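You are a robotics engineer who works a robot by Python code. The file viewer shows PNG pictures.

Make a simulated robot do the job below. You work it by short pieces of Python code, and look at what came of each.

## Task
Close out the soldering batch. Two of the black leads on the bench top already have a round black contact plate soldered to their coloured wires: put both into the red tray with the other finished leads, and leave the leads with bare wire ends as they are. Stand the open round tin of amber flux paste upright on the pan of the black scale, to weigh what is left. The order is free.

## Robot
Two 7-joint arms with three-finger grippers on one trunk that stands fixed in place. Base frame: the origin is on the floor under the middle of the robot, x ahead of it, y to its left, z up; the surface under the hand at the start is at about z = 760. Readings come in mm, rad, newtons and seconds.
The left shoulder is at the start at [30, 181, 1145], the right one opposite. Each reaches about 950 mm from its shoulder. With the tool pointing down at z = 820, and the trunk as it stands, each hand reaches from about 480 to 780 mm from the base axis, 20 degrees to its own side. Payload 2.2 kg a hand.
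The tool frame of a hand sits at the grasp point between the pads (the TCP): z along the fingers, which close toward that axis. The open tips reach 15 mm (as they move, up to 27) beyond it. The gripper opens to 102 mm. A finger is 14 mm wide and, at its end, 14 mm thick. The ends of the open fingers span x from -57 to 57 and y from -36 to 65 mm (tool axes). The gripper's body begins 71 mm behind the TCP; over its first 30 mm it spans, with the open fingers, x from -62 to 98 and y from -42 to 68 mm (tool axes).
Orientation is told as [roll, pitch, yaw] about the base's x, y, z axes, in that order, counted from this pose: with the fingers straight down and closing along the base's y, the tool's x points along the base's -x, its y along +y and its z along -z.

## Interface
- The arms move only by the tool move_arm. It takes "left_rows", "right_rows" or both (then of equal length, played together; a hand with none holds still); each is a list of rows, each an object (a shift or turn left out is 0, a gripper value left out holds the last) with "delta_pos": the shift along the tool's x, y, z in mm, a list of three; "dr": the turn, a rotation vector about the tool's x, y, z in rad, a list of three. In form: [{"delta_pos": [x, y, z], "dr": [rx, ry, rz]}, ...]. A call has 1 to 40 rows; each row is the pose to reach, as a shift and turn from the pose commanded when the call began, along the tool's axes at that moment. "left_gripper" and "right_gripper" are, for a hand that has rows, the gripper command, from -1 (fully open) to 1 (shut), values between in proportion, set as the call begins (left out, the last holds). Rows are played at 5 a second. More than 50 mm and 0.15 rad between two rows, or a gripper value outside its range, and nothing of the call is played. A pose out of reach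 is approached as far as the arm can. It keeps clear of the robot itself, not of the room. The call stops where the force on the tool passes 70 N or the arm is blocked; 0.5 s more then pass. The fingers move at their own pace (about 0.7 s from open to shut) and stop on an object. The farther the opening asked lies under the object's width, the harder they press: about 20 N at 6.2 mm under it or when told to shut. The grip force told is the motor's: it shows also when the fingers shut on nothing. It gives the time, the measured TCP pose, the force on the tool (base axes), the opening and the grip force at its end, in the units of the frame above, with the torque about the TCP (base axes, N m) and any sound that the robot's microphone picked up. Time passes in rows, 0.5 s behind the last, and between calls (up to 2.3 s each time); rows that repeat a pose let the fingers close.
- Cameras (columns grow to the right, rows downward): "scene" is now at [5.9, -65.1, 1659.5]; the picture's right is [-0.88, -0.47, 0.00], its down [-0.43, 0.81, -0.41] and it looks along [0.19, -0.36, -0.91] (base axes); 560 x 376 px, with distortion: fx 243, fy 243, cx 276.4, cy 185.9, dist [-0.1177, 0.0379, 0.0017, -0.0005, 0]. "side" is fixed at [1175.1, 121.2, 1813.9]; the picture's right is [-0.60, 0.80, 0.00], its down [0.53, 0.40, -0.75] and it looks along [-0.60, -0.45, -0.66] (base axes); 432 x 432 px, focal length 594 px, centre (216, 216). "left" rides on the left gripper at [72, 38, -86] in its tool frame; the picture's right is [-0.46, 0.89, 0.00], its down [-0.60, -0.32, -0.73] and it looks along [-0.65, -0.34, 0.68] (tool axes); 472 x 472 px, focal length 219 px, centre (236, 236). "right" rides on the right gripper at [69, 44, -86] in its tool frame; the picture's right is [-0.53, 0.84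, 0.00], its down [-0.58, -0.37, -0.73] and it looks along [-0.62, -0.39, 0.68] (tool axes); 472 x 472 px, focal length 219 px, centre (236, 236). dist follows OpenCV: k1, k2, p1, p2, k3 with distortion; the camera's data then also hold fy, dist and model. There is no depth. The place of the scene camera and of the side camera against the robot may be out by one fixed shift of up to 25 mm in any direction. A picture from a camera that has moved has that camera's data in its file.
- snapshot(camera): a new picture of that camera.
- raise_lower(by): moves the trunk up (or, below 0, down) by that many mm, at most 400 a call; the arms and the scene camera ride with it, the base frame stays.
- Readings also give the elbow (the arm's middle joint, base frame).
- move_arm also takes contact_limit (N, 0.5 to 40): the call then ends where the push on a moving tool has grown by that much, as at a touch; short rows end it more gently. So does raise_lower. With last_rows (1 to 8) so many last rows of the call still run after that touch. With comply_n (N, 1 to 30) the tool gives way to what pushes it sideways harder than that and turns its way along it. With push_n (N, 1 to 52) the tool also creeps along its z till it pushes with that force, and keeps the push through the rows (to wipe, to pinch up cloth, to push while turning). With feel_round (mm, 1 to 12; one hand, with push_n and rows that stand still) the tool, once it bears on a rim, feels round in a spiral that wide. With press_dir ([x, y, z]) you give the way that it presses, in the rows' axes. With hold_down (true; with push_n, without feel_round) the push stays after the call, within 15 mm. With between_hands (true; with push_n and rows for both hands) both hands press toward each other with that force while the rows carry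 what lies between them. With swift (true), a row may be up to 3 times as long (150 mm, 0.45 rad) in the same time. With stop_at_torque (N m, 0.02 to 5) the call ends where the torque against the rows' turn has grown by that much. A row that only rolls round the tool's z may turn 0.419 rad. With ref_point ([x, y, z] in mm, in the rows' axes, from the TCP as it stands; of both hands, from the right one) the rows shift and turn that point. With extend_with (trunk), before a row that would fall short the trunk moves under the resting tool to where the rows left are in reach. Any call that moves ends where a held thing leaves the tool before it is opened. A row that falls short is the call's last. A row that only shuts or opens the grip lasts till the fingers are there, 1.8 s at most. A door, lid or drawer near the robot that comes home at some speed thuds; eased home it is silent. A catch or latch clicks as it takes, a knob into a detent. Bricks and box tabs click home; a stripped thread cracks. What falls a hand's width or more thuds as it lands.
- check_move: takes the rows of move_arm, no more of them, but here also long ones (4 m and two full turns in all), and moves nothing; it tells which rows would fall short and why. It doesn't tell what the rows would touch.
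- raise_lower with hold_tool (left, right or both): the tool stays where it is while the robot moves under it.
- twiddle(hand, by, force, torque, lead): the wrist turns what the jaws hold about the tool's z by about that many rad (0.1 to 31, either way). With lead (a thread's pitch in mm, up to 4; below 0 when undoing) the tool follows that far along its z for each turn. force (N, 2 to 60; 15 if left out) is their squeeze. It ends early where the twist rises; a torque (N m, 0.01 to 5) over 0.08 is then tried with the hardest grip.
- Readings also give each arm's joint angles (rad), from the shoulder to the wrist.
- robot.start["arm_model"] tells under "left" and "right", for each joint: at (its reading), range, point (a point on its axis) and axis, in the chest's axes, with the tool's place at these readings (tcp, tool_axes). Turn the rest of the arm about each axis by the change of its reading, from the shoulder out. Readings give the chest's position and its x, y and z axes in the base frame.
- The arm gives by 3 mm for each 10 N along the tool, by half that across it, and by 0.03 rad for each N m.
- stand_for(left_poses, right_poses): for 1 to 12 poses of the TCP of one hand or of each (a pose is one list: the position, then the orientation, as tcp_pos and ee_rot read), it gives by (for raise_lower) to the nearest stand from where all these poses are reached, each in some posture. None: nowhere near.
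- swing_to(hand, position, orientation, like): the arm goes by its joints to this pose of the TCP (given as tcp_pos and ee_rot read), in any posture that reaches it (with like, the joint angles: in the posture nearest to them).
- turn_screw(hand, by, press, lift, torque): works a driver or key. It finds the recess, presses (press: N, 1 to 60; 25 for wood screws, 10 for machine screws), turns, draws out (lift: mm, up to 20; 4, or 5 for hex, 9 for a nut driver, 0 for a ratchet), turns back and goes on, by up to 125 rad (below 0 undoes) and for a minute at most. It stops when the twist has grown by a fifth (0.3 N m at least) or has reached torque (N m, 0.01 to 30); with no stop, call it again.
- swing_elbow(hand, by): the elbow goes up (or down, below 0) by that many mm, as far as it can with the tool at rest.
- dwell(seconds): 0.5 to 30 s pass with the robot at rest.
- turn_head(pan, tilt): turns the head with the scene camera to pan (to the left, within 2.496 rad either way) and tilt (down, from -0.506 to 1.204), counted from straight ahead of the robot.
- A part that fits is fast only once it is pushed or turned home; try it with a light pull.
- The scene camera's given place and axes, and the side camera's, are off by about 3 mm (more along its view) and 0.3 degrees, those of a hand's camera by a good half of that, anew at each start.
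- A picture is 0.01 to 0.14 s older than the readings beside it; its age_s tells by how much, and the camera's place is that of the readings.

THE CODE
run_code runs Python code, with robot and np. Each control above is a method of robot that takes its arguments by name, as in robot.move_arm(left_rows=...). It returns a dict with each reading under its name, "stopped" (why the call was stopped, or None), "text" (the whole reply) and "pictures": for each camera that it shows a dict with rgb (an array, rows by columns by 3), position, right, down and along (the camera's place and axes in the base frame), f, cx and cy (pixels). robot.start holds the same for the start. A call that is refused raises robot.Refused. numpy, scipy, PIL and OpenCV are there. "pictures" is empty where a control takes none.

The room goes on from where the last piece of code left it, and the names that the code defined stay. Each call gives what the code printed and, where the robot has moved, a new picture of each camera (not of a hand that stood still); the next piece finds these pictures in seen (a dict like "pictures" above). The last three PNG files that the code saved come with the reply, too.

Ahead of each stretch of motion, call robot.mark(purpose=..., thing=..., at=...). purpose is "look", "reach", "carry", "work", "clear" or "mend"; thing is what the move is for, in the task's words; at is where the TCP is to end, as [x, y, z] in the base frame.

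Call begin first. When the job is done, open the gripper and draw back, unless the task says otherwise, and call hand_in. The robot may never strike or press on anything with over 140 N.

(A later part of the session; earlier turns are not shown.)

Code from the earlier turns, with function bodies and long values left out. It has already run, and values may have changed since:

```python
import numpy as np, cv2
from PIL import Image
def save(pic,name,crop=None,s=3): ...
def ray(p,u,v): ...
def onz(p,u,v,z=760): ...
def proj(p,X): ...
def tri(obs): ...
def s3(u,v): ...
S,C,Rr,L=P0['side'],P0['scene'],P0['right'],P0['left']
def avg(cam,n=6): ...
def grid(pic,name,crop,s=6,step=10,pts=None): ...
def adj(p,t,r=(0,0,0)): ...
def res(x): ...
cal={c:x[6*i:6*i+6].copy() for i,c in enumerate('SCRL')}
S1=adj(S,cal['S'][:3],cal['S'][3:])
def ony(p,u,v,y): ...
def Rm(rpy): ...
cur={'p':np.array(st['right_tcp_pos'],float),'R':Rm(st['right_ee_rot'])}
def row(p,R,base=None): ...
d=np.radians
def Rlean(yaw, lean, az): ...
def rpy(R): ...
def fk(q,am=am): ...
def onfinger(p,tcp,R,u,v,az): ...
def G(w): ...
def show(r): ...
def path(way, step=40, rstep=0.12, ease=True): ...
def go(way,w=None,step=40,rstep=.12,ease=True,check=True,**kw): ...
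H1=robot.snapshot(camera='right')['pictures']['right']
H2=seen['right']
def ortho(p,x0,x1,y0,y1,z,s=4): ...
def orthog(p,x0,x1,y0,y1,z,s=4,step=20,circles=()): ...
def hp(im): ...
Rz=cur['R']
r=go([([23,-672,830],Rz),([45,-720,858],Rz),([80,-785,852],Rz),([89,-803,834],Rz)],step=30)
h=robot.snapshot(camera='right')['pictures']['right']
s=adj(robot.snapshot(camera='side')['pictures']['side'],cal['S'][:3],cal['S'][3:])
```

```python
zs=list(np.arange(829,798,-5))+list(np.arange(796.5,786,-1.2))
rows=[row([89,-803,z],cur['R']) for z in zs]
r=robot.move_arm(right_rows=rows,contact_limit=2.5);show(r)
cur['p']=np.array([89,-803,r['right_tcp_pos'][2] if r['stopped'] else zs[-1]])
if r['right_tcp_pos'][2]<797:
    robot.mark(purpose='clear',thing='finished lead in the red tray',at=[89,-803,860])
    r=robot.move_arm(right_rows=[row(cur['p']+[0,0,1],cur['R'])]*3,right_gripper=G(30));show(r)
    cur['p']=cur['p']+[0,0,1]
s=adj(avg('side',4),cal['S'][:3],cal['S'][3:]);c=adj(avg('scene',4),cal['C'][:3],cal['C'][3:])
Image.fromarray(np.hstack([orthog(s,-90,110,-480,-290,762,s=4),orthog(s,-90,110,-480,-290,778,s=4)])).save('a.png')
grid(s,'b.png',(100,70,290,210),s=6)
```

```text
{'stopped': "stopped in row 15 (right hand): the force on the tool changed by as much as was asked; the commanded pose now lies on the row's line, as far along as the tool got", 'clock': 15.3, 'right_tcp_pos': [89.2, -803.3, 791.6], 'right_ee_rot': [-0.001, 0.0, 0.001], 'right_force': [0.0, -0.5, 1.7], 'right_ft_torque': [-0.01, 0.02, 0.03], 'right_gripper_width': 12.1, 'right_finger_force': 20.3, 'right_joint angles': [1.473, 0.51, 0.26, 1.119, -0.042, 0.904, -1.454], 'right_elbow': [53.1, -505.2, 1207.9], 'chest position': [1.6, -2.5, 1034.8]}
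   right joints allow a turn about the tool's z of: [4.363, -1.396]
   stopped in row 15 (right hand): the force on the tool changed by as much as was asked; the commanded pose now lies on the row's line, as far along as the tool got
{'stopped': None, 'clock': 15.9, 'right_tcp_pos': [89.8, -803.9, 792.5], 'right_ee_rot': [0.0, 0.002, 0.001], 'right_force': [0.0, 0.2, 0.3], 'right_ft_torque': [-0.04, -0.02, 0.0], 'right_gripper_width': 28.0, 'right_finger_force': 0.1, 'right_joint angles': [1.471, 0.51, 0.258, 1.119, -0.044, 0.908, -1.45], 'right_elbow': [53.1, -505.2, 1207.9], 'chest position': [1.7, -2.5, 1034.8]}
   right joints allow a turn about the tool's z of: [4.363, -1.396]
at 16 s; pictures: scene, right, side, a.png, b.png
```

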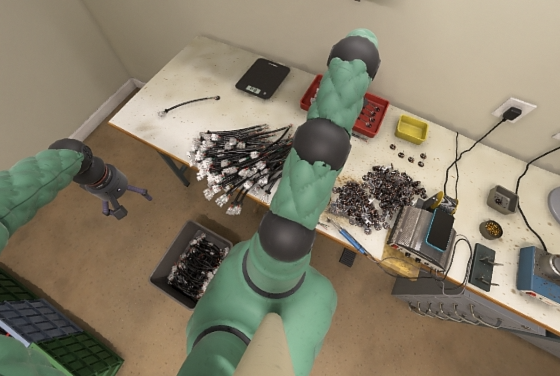

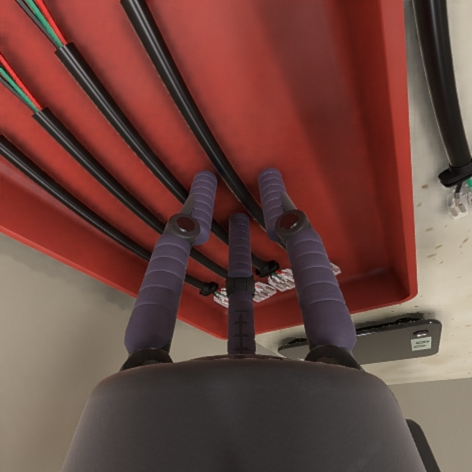

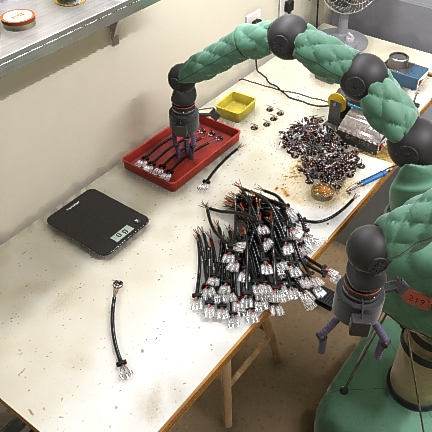

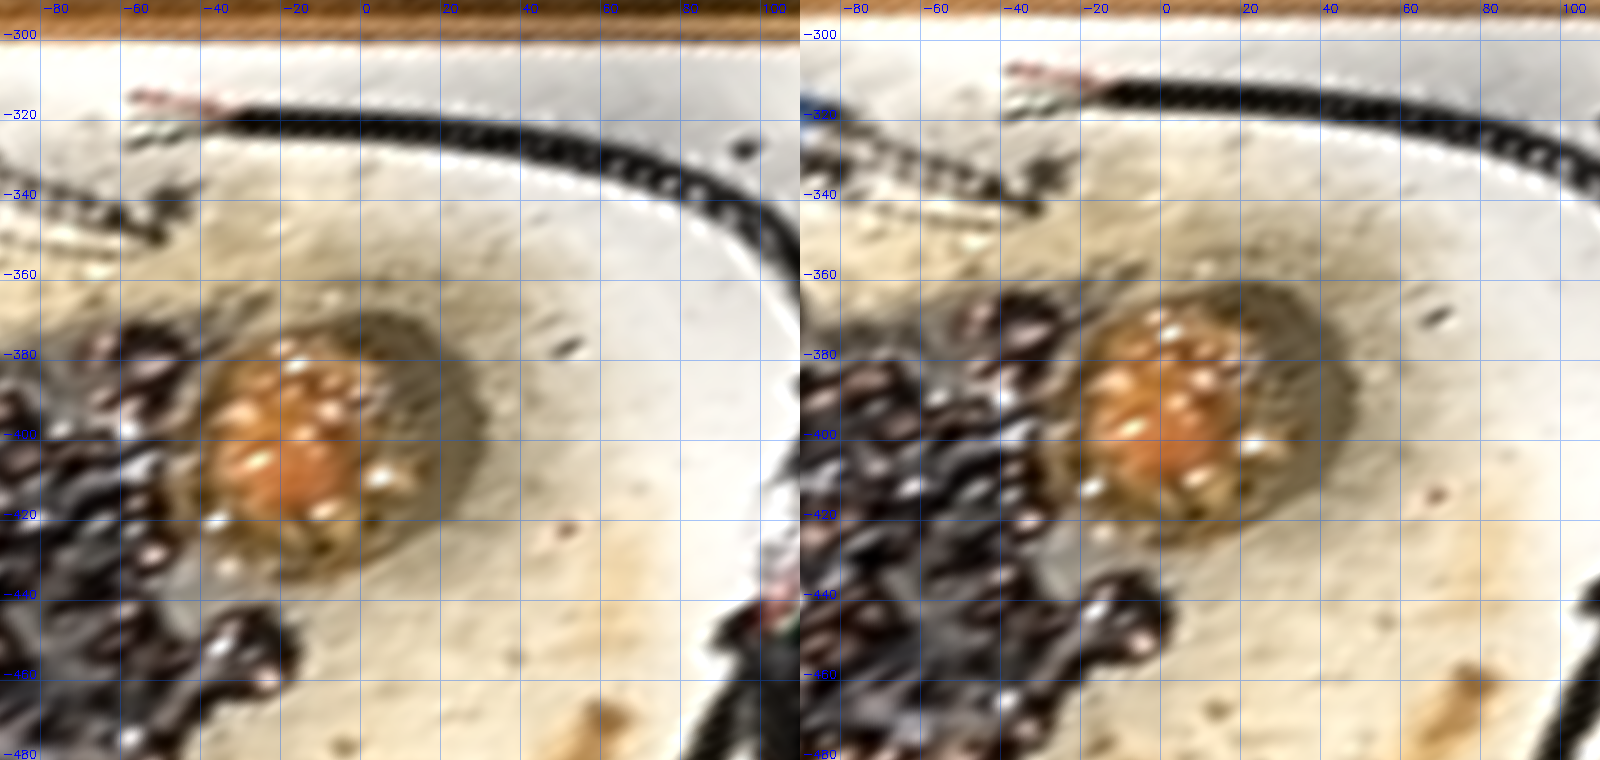

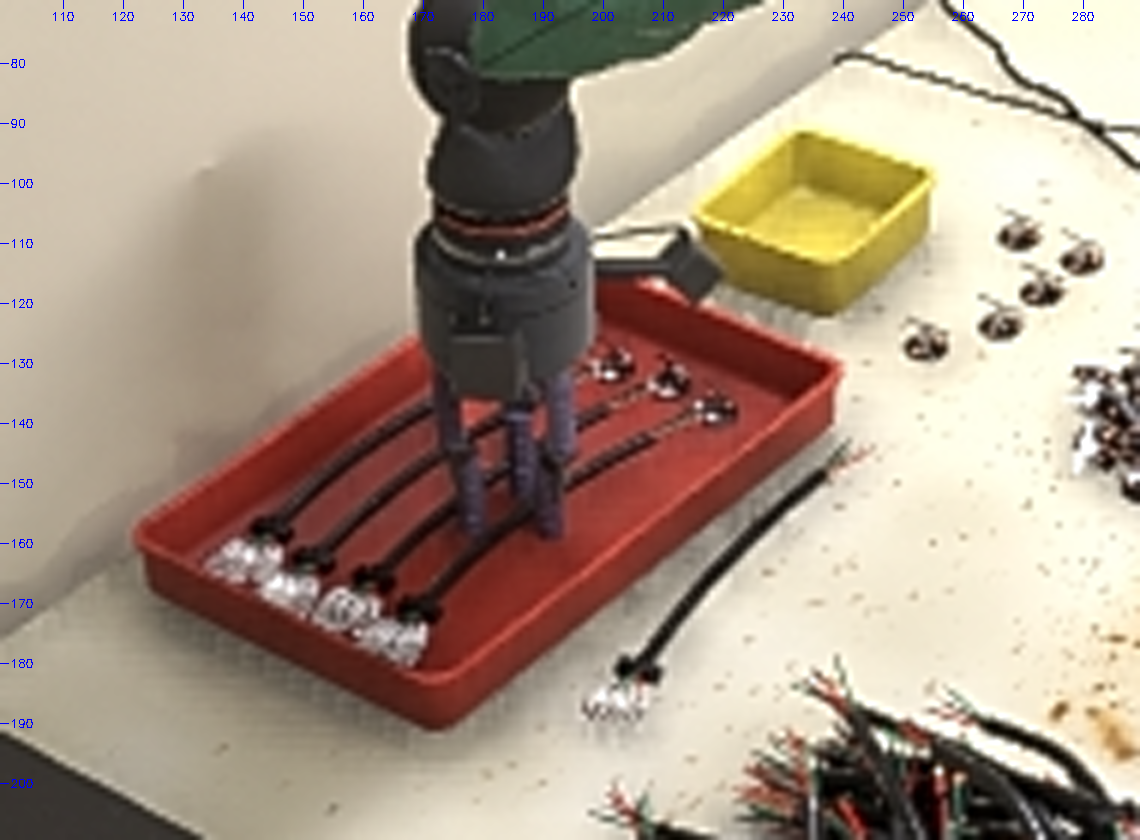

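```python
robot.mark(purpose='reach',thing='open tin of flux paste',at=[-1,-398,788])
Rt=Rlean(50,4,-56)
r=go([([88,-800,838],Rz),([60,-730,872],Rlean(8,0.6,-56)),([15,-560,875],Rlean(32,2.5,-56)),([0,-425,858],Rlean(48,4,-56)),([-3,-395,836],Rt)],w=76,step=40)
T1=robot.snapshot(camera='right')['pictures']['right'];print(T1['position'])
CAM=np.array([69,44,-86.])
print(T1['position']-Rm(r['right_ee_rot'])@CAM)
save(T1,'a.png',s=3)
Image.fromarray(np.hstack([orthog(T1,-80,80,-480,-320,760,s=5),orthog(T1,-80,80,-480,-320,777,s=5)])).save('b.png')
```

```text
{'stopped': None, 'clock': 19.4, 'right_tcp_pos': [-1.8, -393.8, 837.8], 'right_ee_rot': [-0.069, 0.017, 0.872], 'right_force': [0.7, -0.8, -1.1], 'right_ft_torque': [0.01, 0.01, 0.02], 'right_gripper_width': 73.0, 'right_finger_force': 0.0, 'right_joint angles': [1.813, -0.794, 0.846, 2.318, 0.36, 0.405, -2.998], 'right_elbow': [50.4, -211.2, 1363.4], 'chest position': [2.4, -1.2, 1037.6]}
   right joints allow a turn about the tool's z of: [6.109, 0.0]
[ -81.4 -412.9  919.5]
[   0.223 -393.209  835.577]
at 19 s; pictures: scene, right, side, a.png, b.png
```

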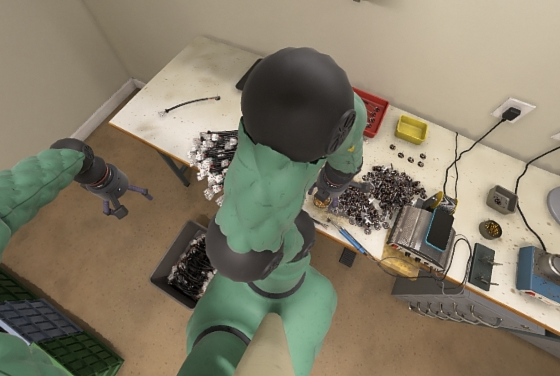

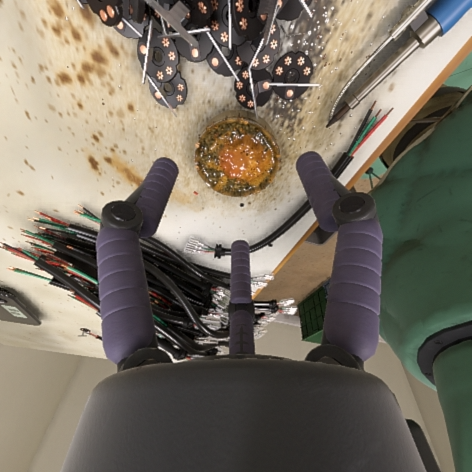

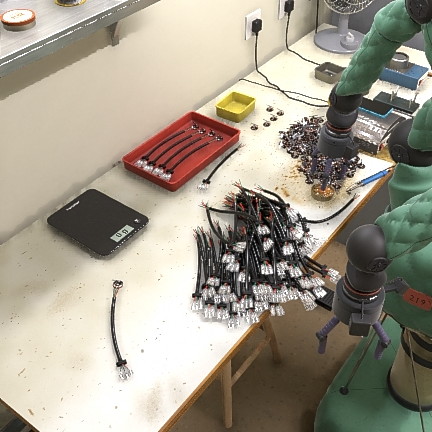

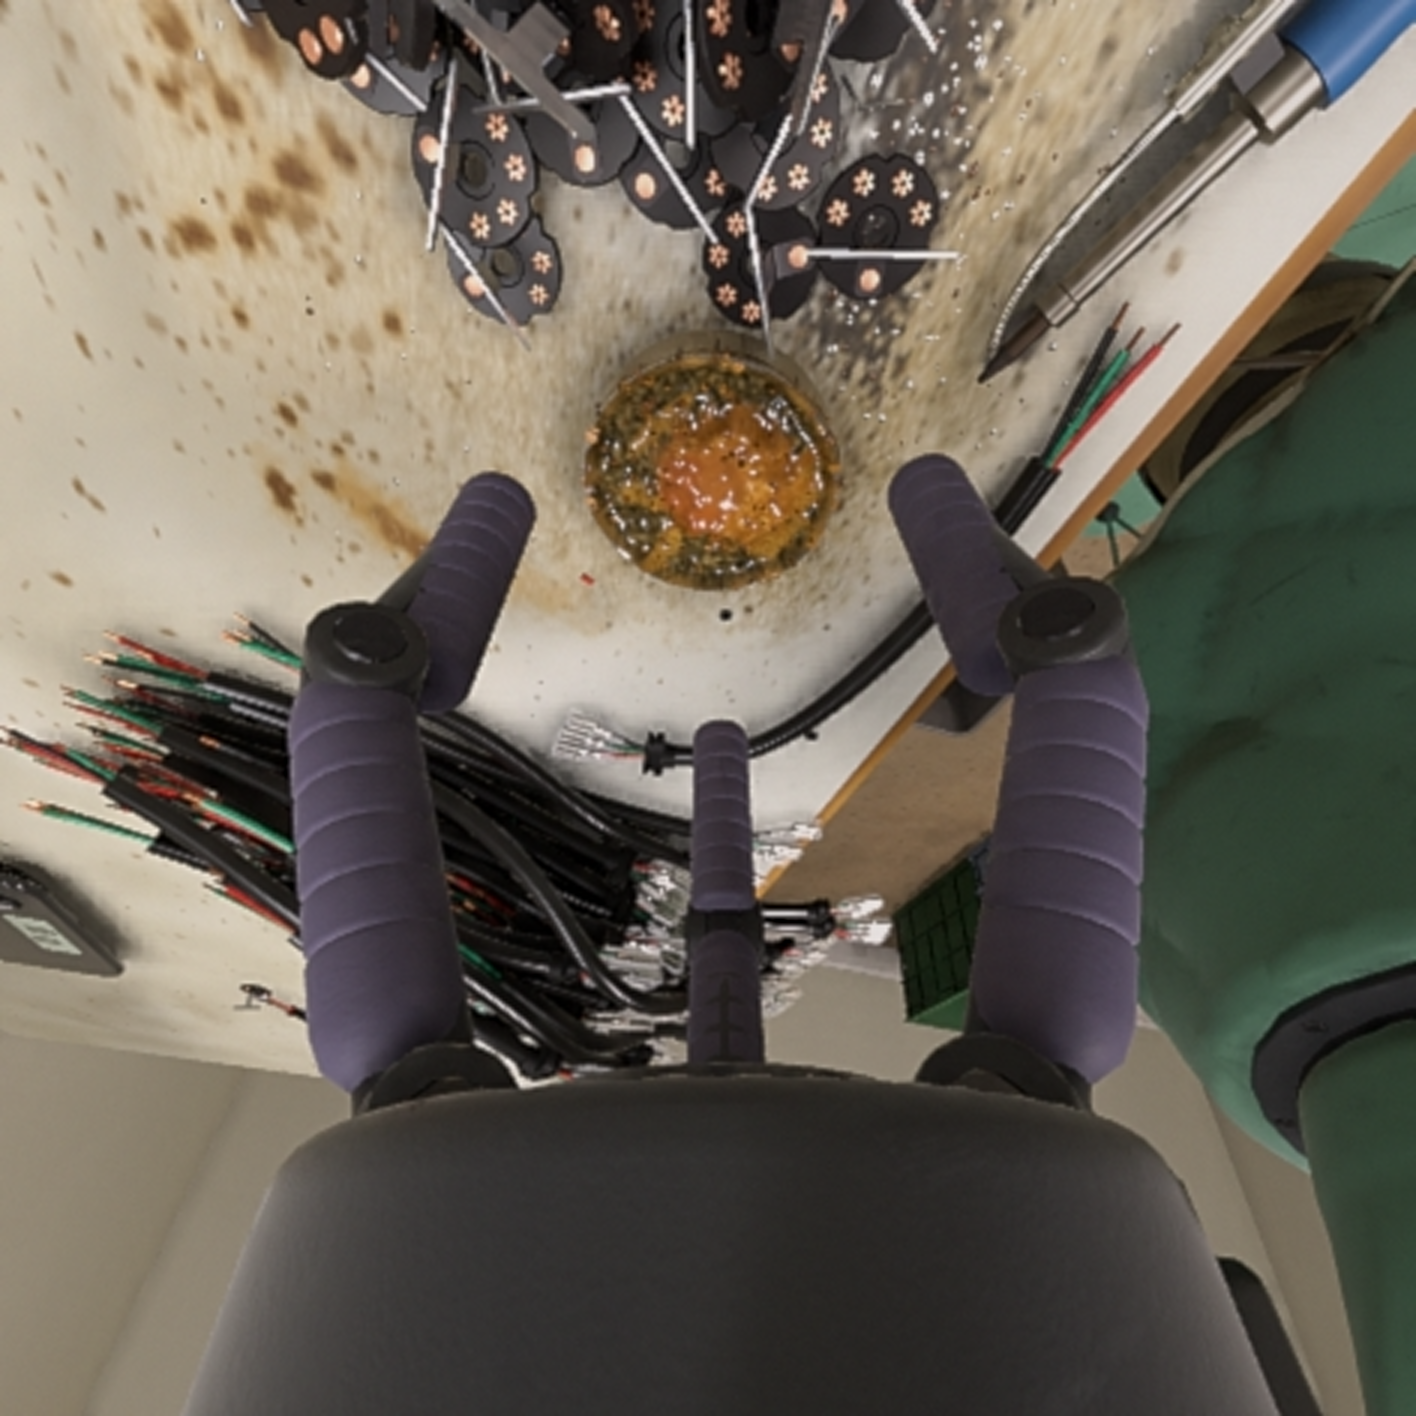

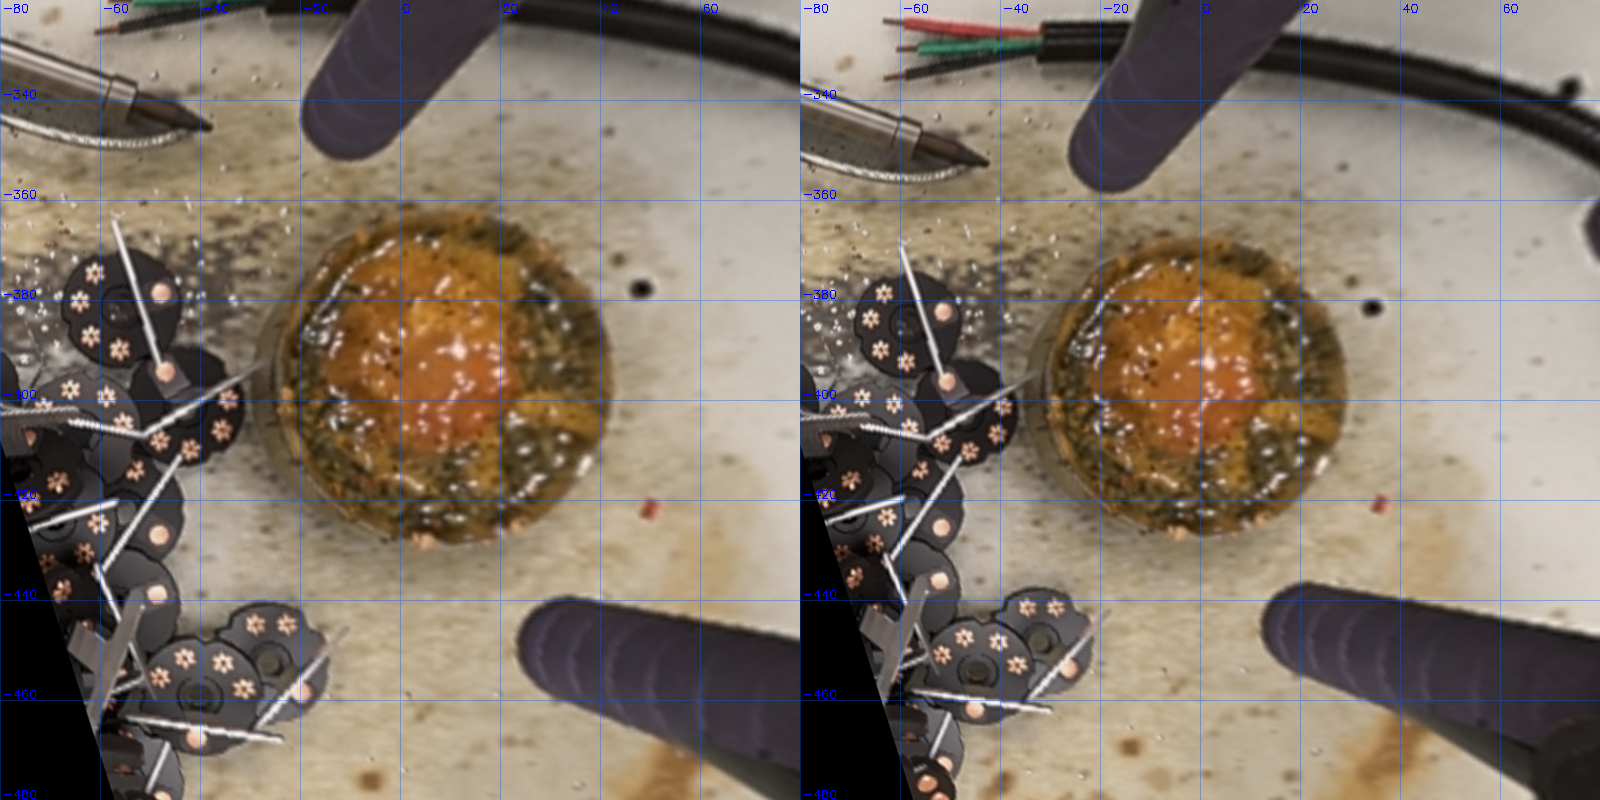

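```python
CAM=np.array([67,43.5,-85.])
cur['p']=np.array([-1.8,-394.4,836.8])
robot.mark(purpose='reach',thing='open tin of flux paste',at=[-1,-396,790])
r=go([([-1,-395.8,789.5],Rt)],step=10,contact_limit=4)
T2=robot.snapshot(camera='right')['pictures']['right']
print(T2['position']-Rm(r['right_ee_rot'])@CAM)
save(T2,'a.png',crop=(80,40,400,330),s=4)
```

```text
{'stopped': None, 'clock': 21.7, 'right_tcp_pos': [-1.9, -396.3, 788.9], 'right_ee_rot': [-0.069, 0.017, 0.872], 'right_force': [-0.5, 0.0, -0.4], 'right_ft_torque': [0.02, 0.02, 0.0], 'right_gripper_width': 73.0, 'right_finger_force': 0.2, 'right_joint angles': [1.792, -0.852, 1.134, 2.162, 0.41, 0.333, -3.035], 'right_elbow': [41.4, -233.0, 1327.9], 'chest position': [3.0, -1.7, 1034.6]}
   right joints allow a turn about the tool's z of: [6.283, 0.0]
[  -2.088 -396.662  790.474]
at 22 s; pictures: scene, right, side, a.png
```

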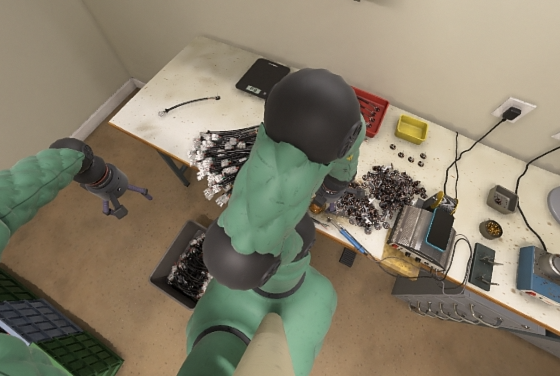

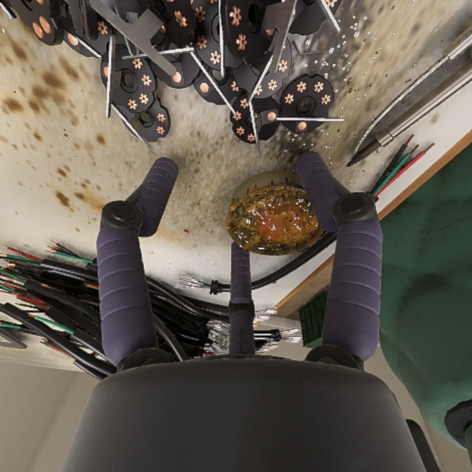

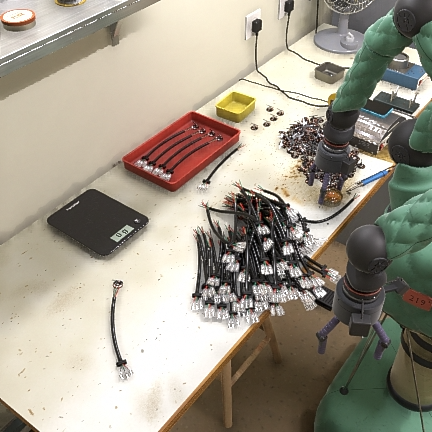

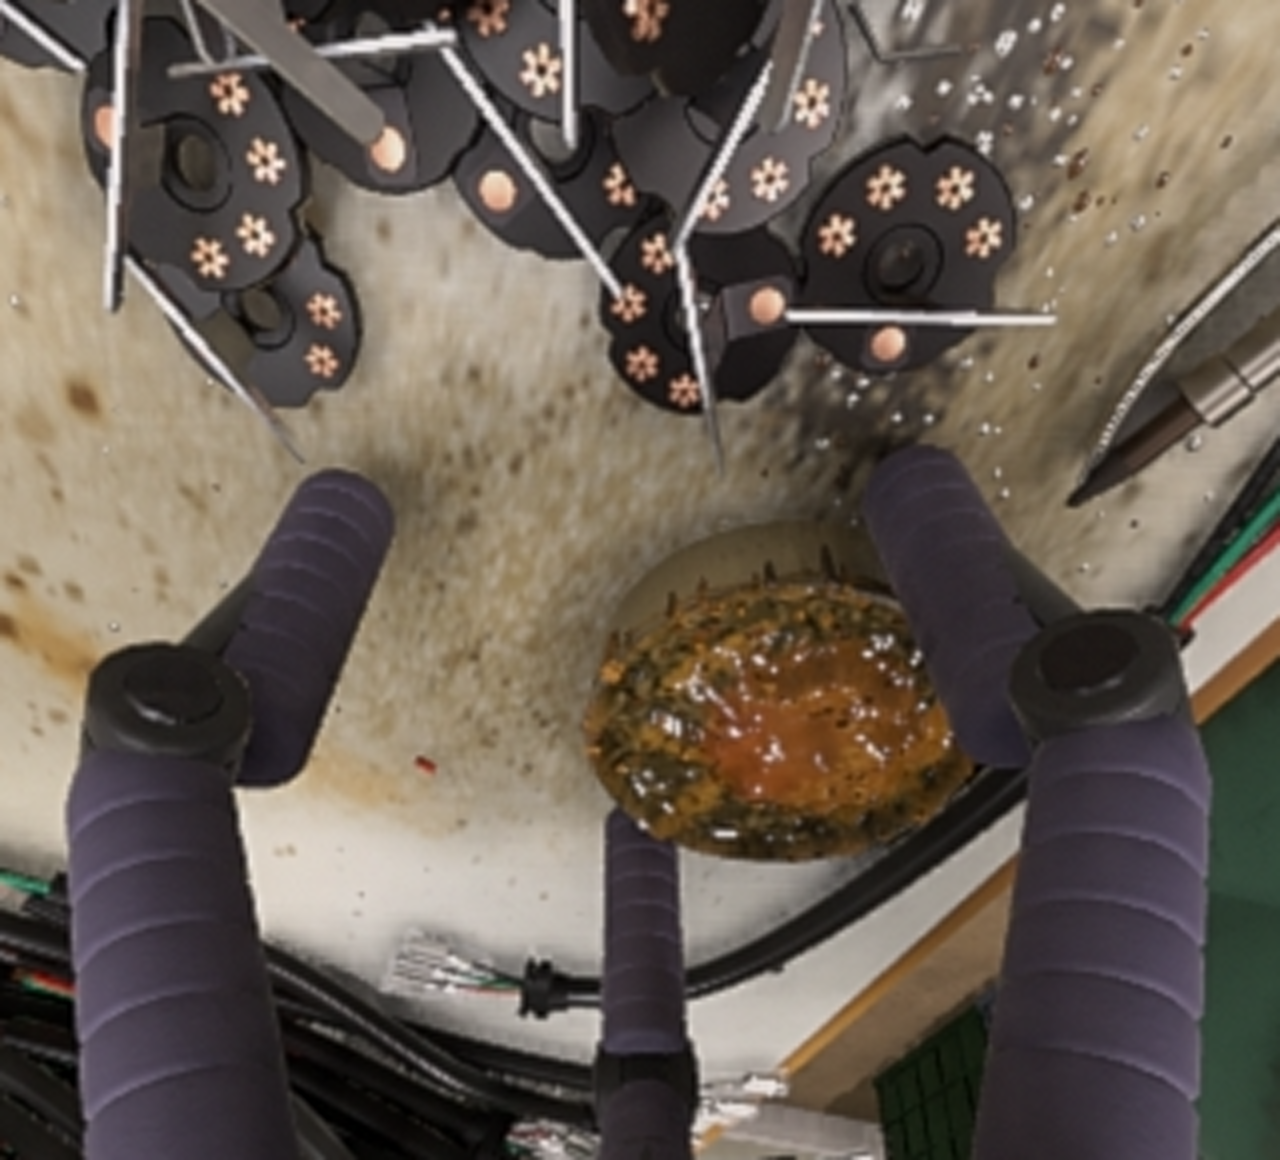

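```python
T2=robot.snapshot(camera='right')['pictures']['right']
s=adj(avg('side',4),cal['S'][:3],cal['S'][3:])
fp=[(-2+44*np.cos(d(a)),-396.5+44*np.sin(d(a)),7) for a in(20,140,260)]
Image.fromarray(np.hstack([orthog(T2,-80,80,-470,-310,760,s=5,circles=fp),orthog(T2,-80,80,-470,-310,777,s=5,circles=fp)])).save('a.png')
Image.fromarray(np.hstack([orthog(s,-90,110,-480,-290,762,s=4),orthog(s,-90,110,-480,-290,778,s=4)])).save('b.png')
grid(s,'c.png',(260,0,432,260),s=5)
print(r['text'])
```

```text
clock: 21.7
left_tcp_pos: [486.5, -86.8, 899.8]
left_ee_rot: [0.003, 0.0, -0.002]
left_force: [0.2, 0.1, -0.7]
left_ft_torque: [-0.02, 0.03, 0.0]
left_gripper_width: 100.1
left_finger_force: 0.0
left_joint angles: [-0.557, 0.586, 0.382, 1.452, -0.367, 0.946, 0.805]
left_elbow: [267.9, 123.5, 1305.9]
right_tcp_pos: [-1.9, -396.3, 788.9]
right_ee_rot: [-0.069, 0.017, 0.872]
right_force: [-0.5, 0.0, -0.4]
right_ft_torque: [0.02, 0.02, 0.0]
right_gripper_width: 73.0
right_finger_force: 0.2
right_joint angles: [1.792, -0.852, 1.134, 2.162, 0.41, 0.333, -3.035]
right_elbow: [41.4, -233.0, 1327.9]
right joints allow a turn about the tool's z of: [6.283, 0.0]
trunk travel left (down, up): [-121.0, 419.0]
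chest position: [3.0, -1.7, 1034.6]
chest axes: [[1.0, 0.0, -0.0018], [0.0, 1.0, 0.0012], [0.0018, -0.0012, 1.0]]
head pan, tilt: [-1.084, 1.145]
at 22 s; pictures: a.png, b.png, c.png
```

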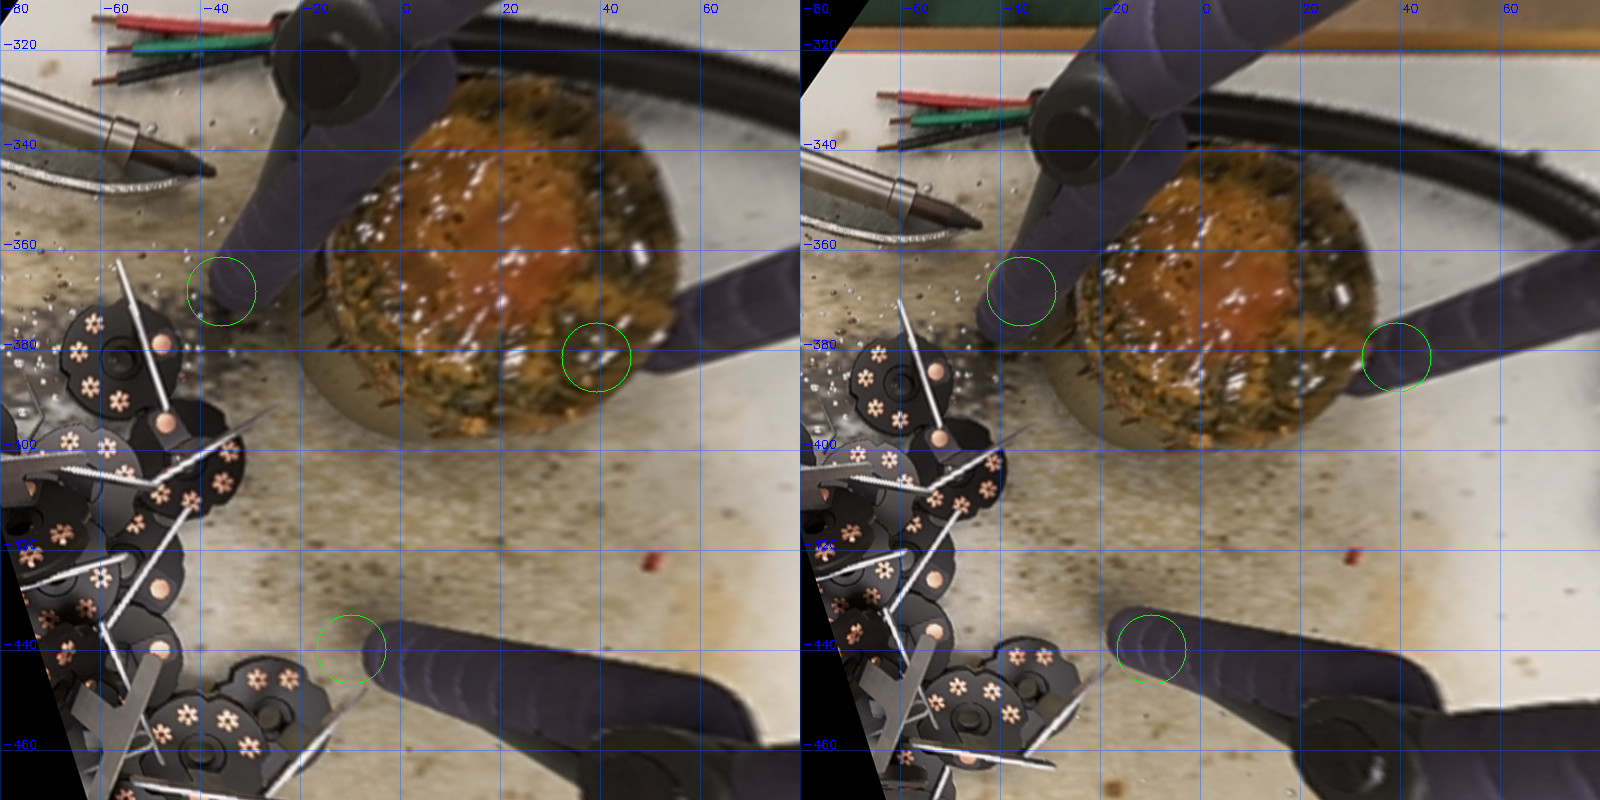

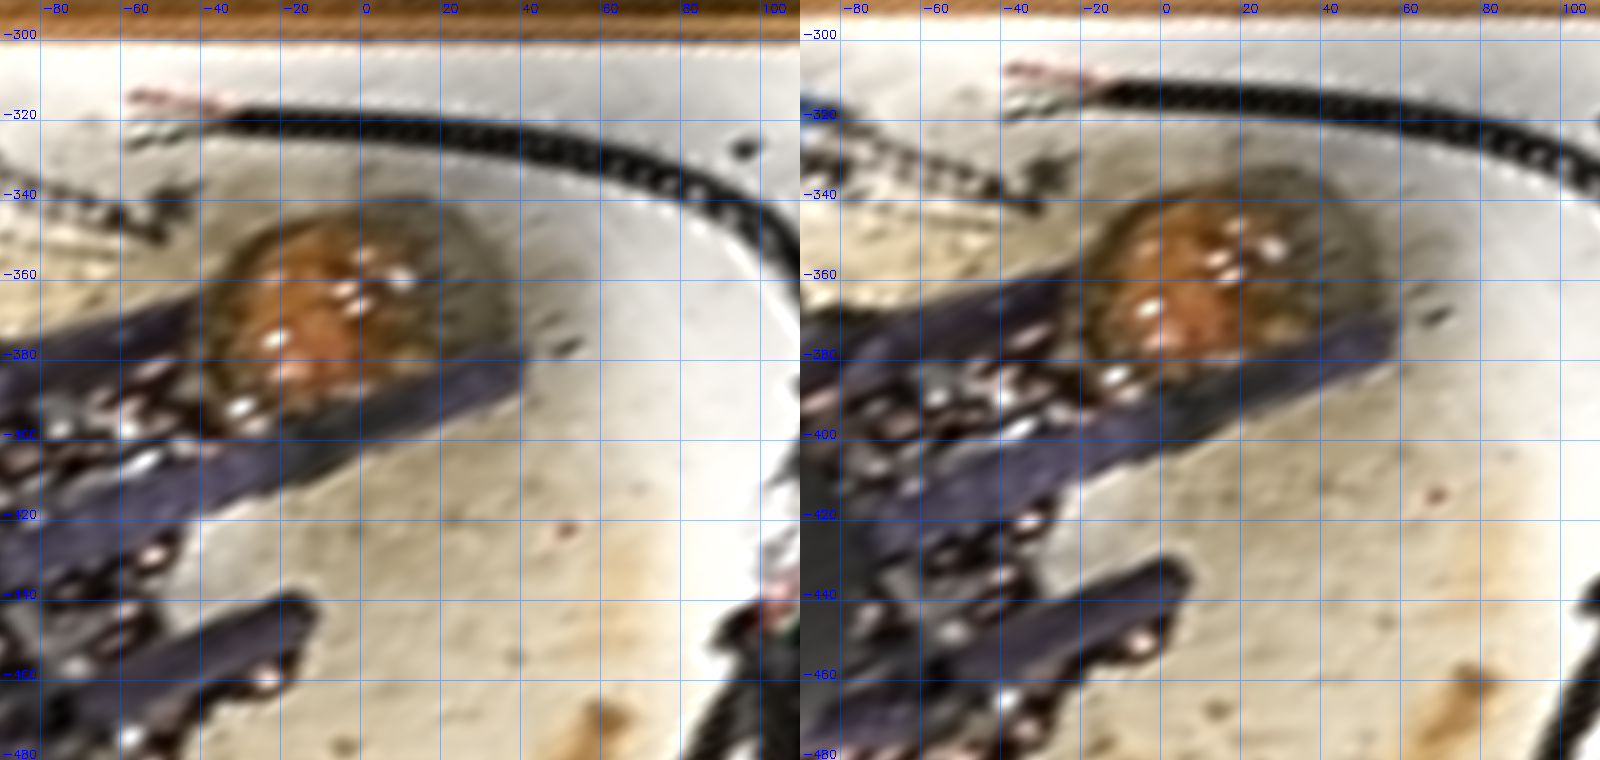

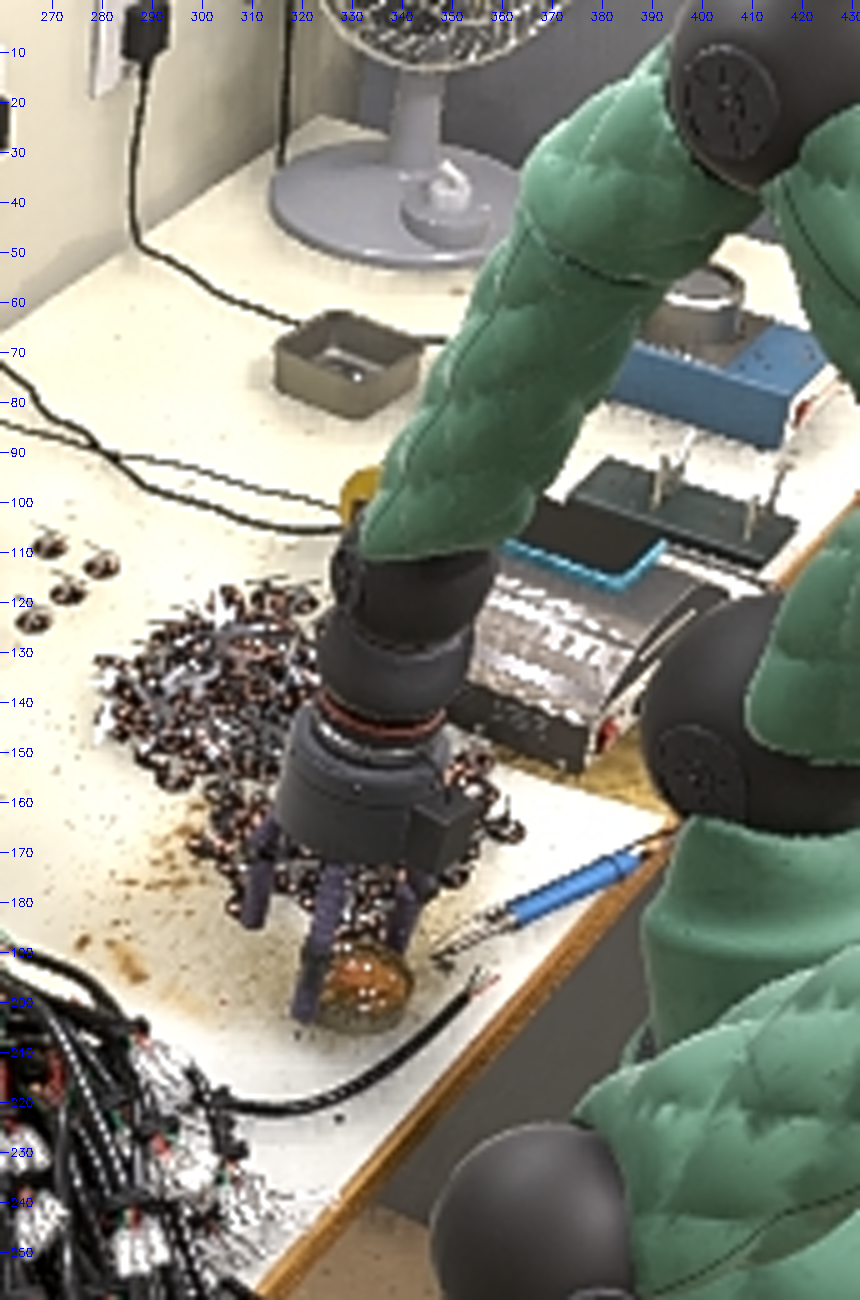

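```python
cur['p']=np.array([-1.9,-396.4,789.5])
for yaw in(50,46,43,40,35):
    for ln in(4,2,0):
        R=Rlean(yaw,ln,-56)
        print(yaw,ln,robot.check_move(right_rows=[row([4.7,-368,789.5],R),row([4.7,-368,810],R),row([4.7,-390,850],R)])['text'][:220])
print('iron tip',tri([(T1,*s3(979,381)),(T2,80+1070/4-.4,40+503/4-.4),(s,345.5,191)]))
print('tin mark',tri([(T2,80+594/4-.4,40+750/4-.4),(s,322,196)]))
```

```text
50 4 every row is in reach
50 2 every row is in reach
50 0 every row is in reach
46 4 every row is in reach
46 2 every row is in reach
46 0 every row is in reach
43 4 every row is in reach
43 2 every row is in reach
43 0 every row is in reach
40 4 every row is in reach
40 2 every row is in reach
40 0 every row is in reach
35 4 every row is in reach
35 2 every row is in reach
35 0 every row is in reach
iron tip (array([ -40.6, -349.1,  768.4]), [0.5, 0.8, 1.0])
tin mark (array([  20.2, -391.4,  772. ]), [4.1, 4.1])
at 22 s; pictures: scene, side
```

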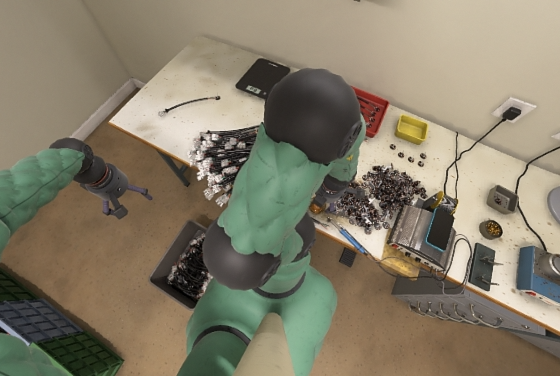

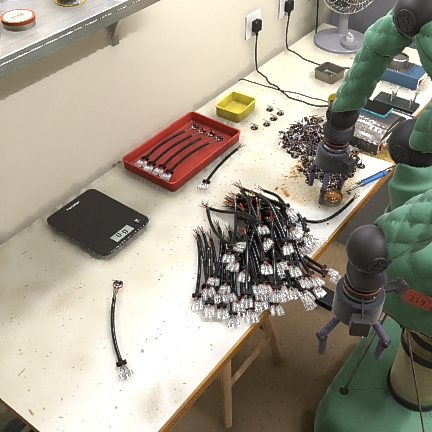

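```python
tc=np.array([6,-369.]);c0=np.array([0,-396.]);iron=np.array([-40.6,-349.1])
plan=[(1.0,2,49.5),(2.2,6,48.5),(3.3,11,47),(4.2,16,45.5),(5.0,21,44),(5.6,25,43.2),(5.8,26.5,43)]
for dx,dy,yw in [(0,0,50)]+plan:
    f=[c0+[dx,dy]+43.6*np.array([np.cos(d(a+yw)),np.sin(d(a+yw))]) for a in(90,-30,210)]
    print([round(float(np.linalg.norm(q-tc)-37),1) for q in f],'iron',round(float(np.linalg.norm(f[0]-iron)-7),1),f[0],f[1],f[2])
```

```text
[2.4, 0.0, 34.2] iron 13.2 [ -33.4   -367.974] [  40.971 -381.088] [  -7.571 -438.938]
[1.3, 0.6, 32.1] iron 11.6 [ -32.154 -365.684] [  42.099 -379.446] [  -6.945 -436.87 ]
[0.3, 1.2, 27.9] iron 8.7 [ -30.454 -361.11 ] [  43.547 -376.166] [  -6.492 -432.725]
[0.2, 2.1, 22.8] iron 6.5 [ -28.587 -355.265] [  44.995 -372.253] [  -6.508 -427.483]
[1.3, 3.2, 17.7] iron 6.7 [ -26.898 -349.44 ] [  46.214 -368.348] [  -6.717 -422.211]
[3.3, 4.6, 12.6] iron 9.3 [ -25.287 -343.637] [  47.305 -364.452] [  -7.018 -416.911]
[5.4, 5.8, 8.6] iron 12.1 [ -24.246 -339.217] [  48.048 -361.044] [  -7.002 -412.739]
[6.4, 6.3, 7.1] iron 13.2 [ -23.935 -337.613] [  48.283 -359.692] [  -6.947 -411.195]
at 22 s; pictures: none, as the robot has not moved
```

```python
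plan=[(0.9,2,49.8),(1.7,6,49.2),(2.3,11,48),(3.1,16,46.5),(4.2,21,44.5),(5.4,25,43.3),(5.8,26.5,43)]
robot.mark(purpose='mend',thing='open tin of flux paste, which slid off centre',at=[4,-370,789])
pp=[(cur['p']+[dx,dy,0],Rlean(yw,4,-56)) for dx,dy,yw in plan]
r=robot.move_arm(right_rows=[row(*q) for q in pp],contact_limit=4);show(r)
cur['p'],cur['R']=pp[-1]
T3=robot.snapshot(camera='right')['pictures']['right']
print(T3['position']-Rm(r['right_ee_rot'])@CAM)
save(T3,'a.png',crop=(80,40,400,330),s=4)
Image.fromarray(np.hstack([orthog(T3,-80,80,-450,-290,760,s=5),orthog(T3,-80,80,-450,-290,777,s=5)])).save('b.png')
```

```text
{'stopped': None, 'clock': 23.7, 'right_tcp_pos': [5.1, -369.8, 788.9], 'right_ee_rot': [-0.069, 0.012, 0.75], 'right_force': [0.7, 0.6, 0.1], 'right_ft_torque': [0.01, -0.02, 0.0], 'right_gripper_width': 73.0, 'right_finger_force': 0.1, 'right_joint angles': [1.782, -1.007, 1.203, 2.22, 0.36, 0.353, -2.854], 'right_elbow': [45.6, -198.4, 1324.8], 'chest position': [2.5, -1.2, 1034.9]}
   right joints allow a turn about the tool's z of: [6.283, -0.175]
[   3.477 -370.643  788.403]
at 24 s; pictures: scene, right, side, a.png, b.png
```

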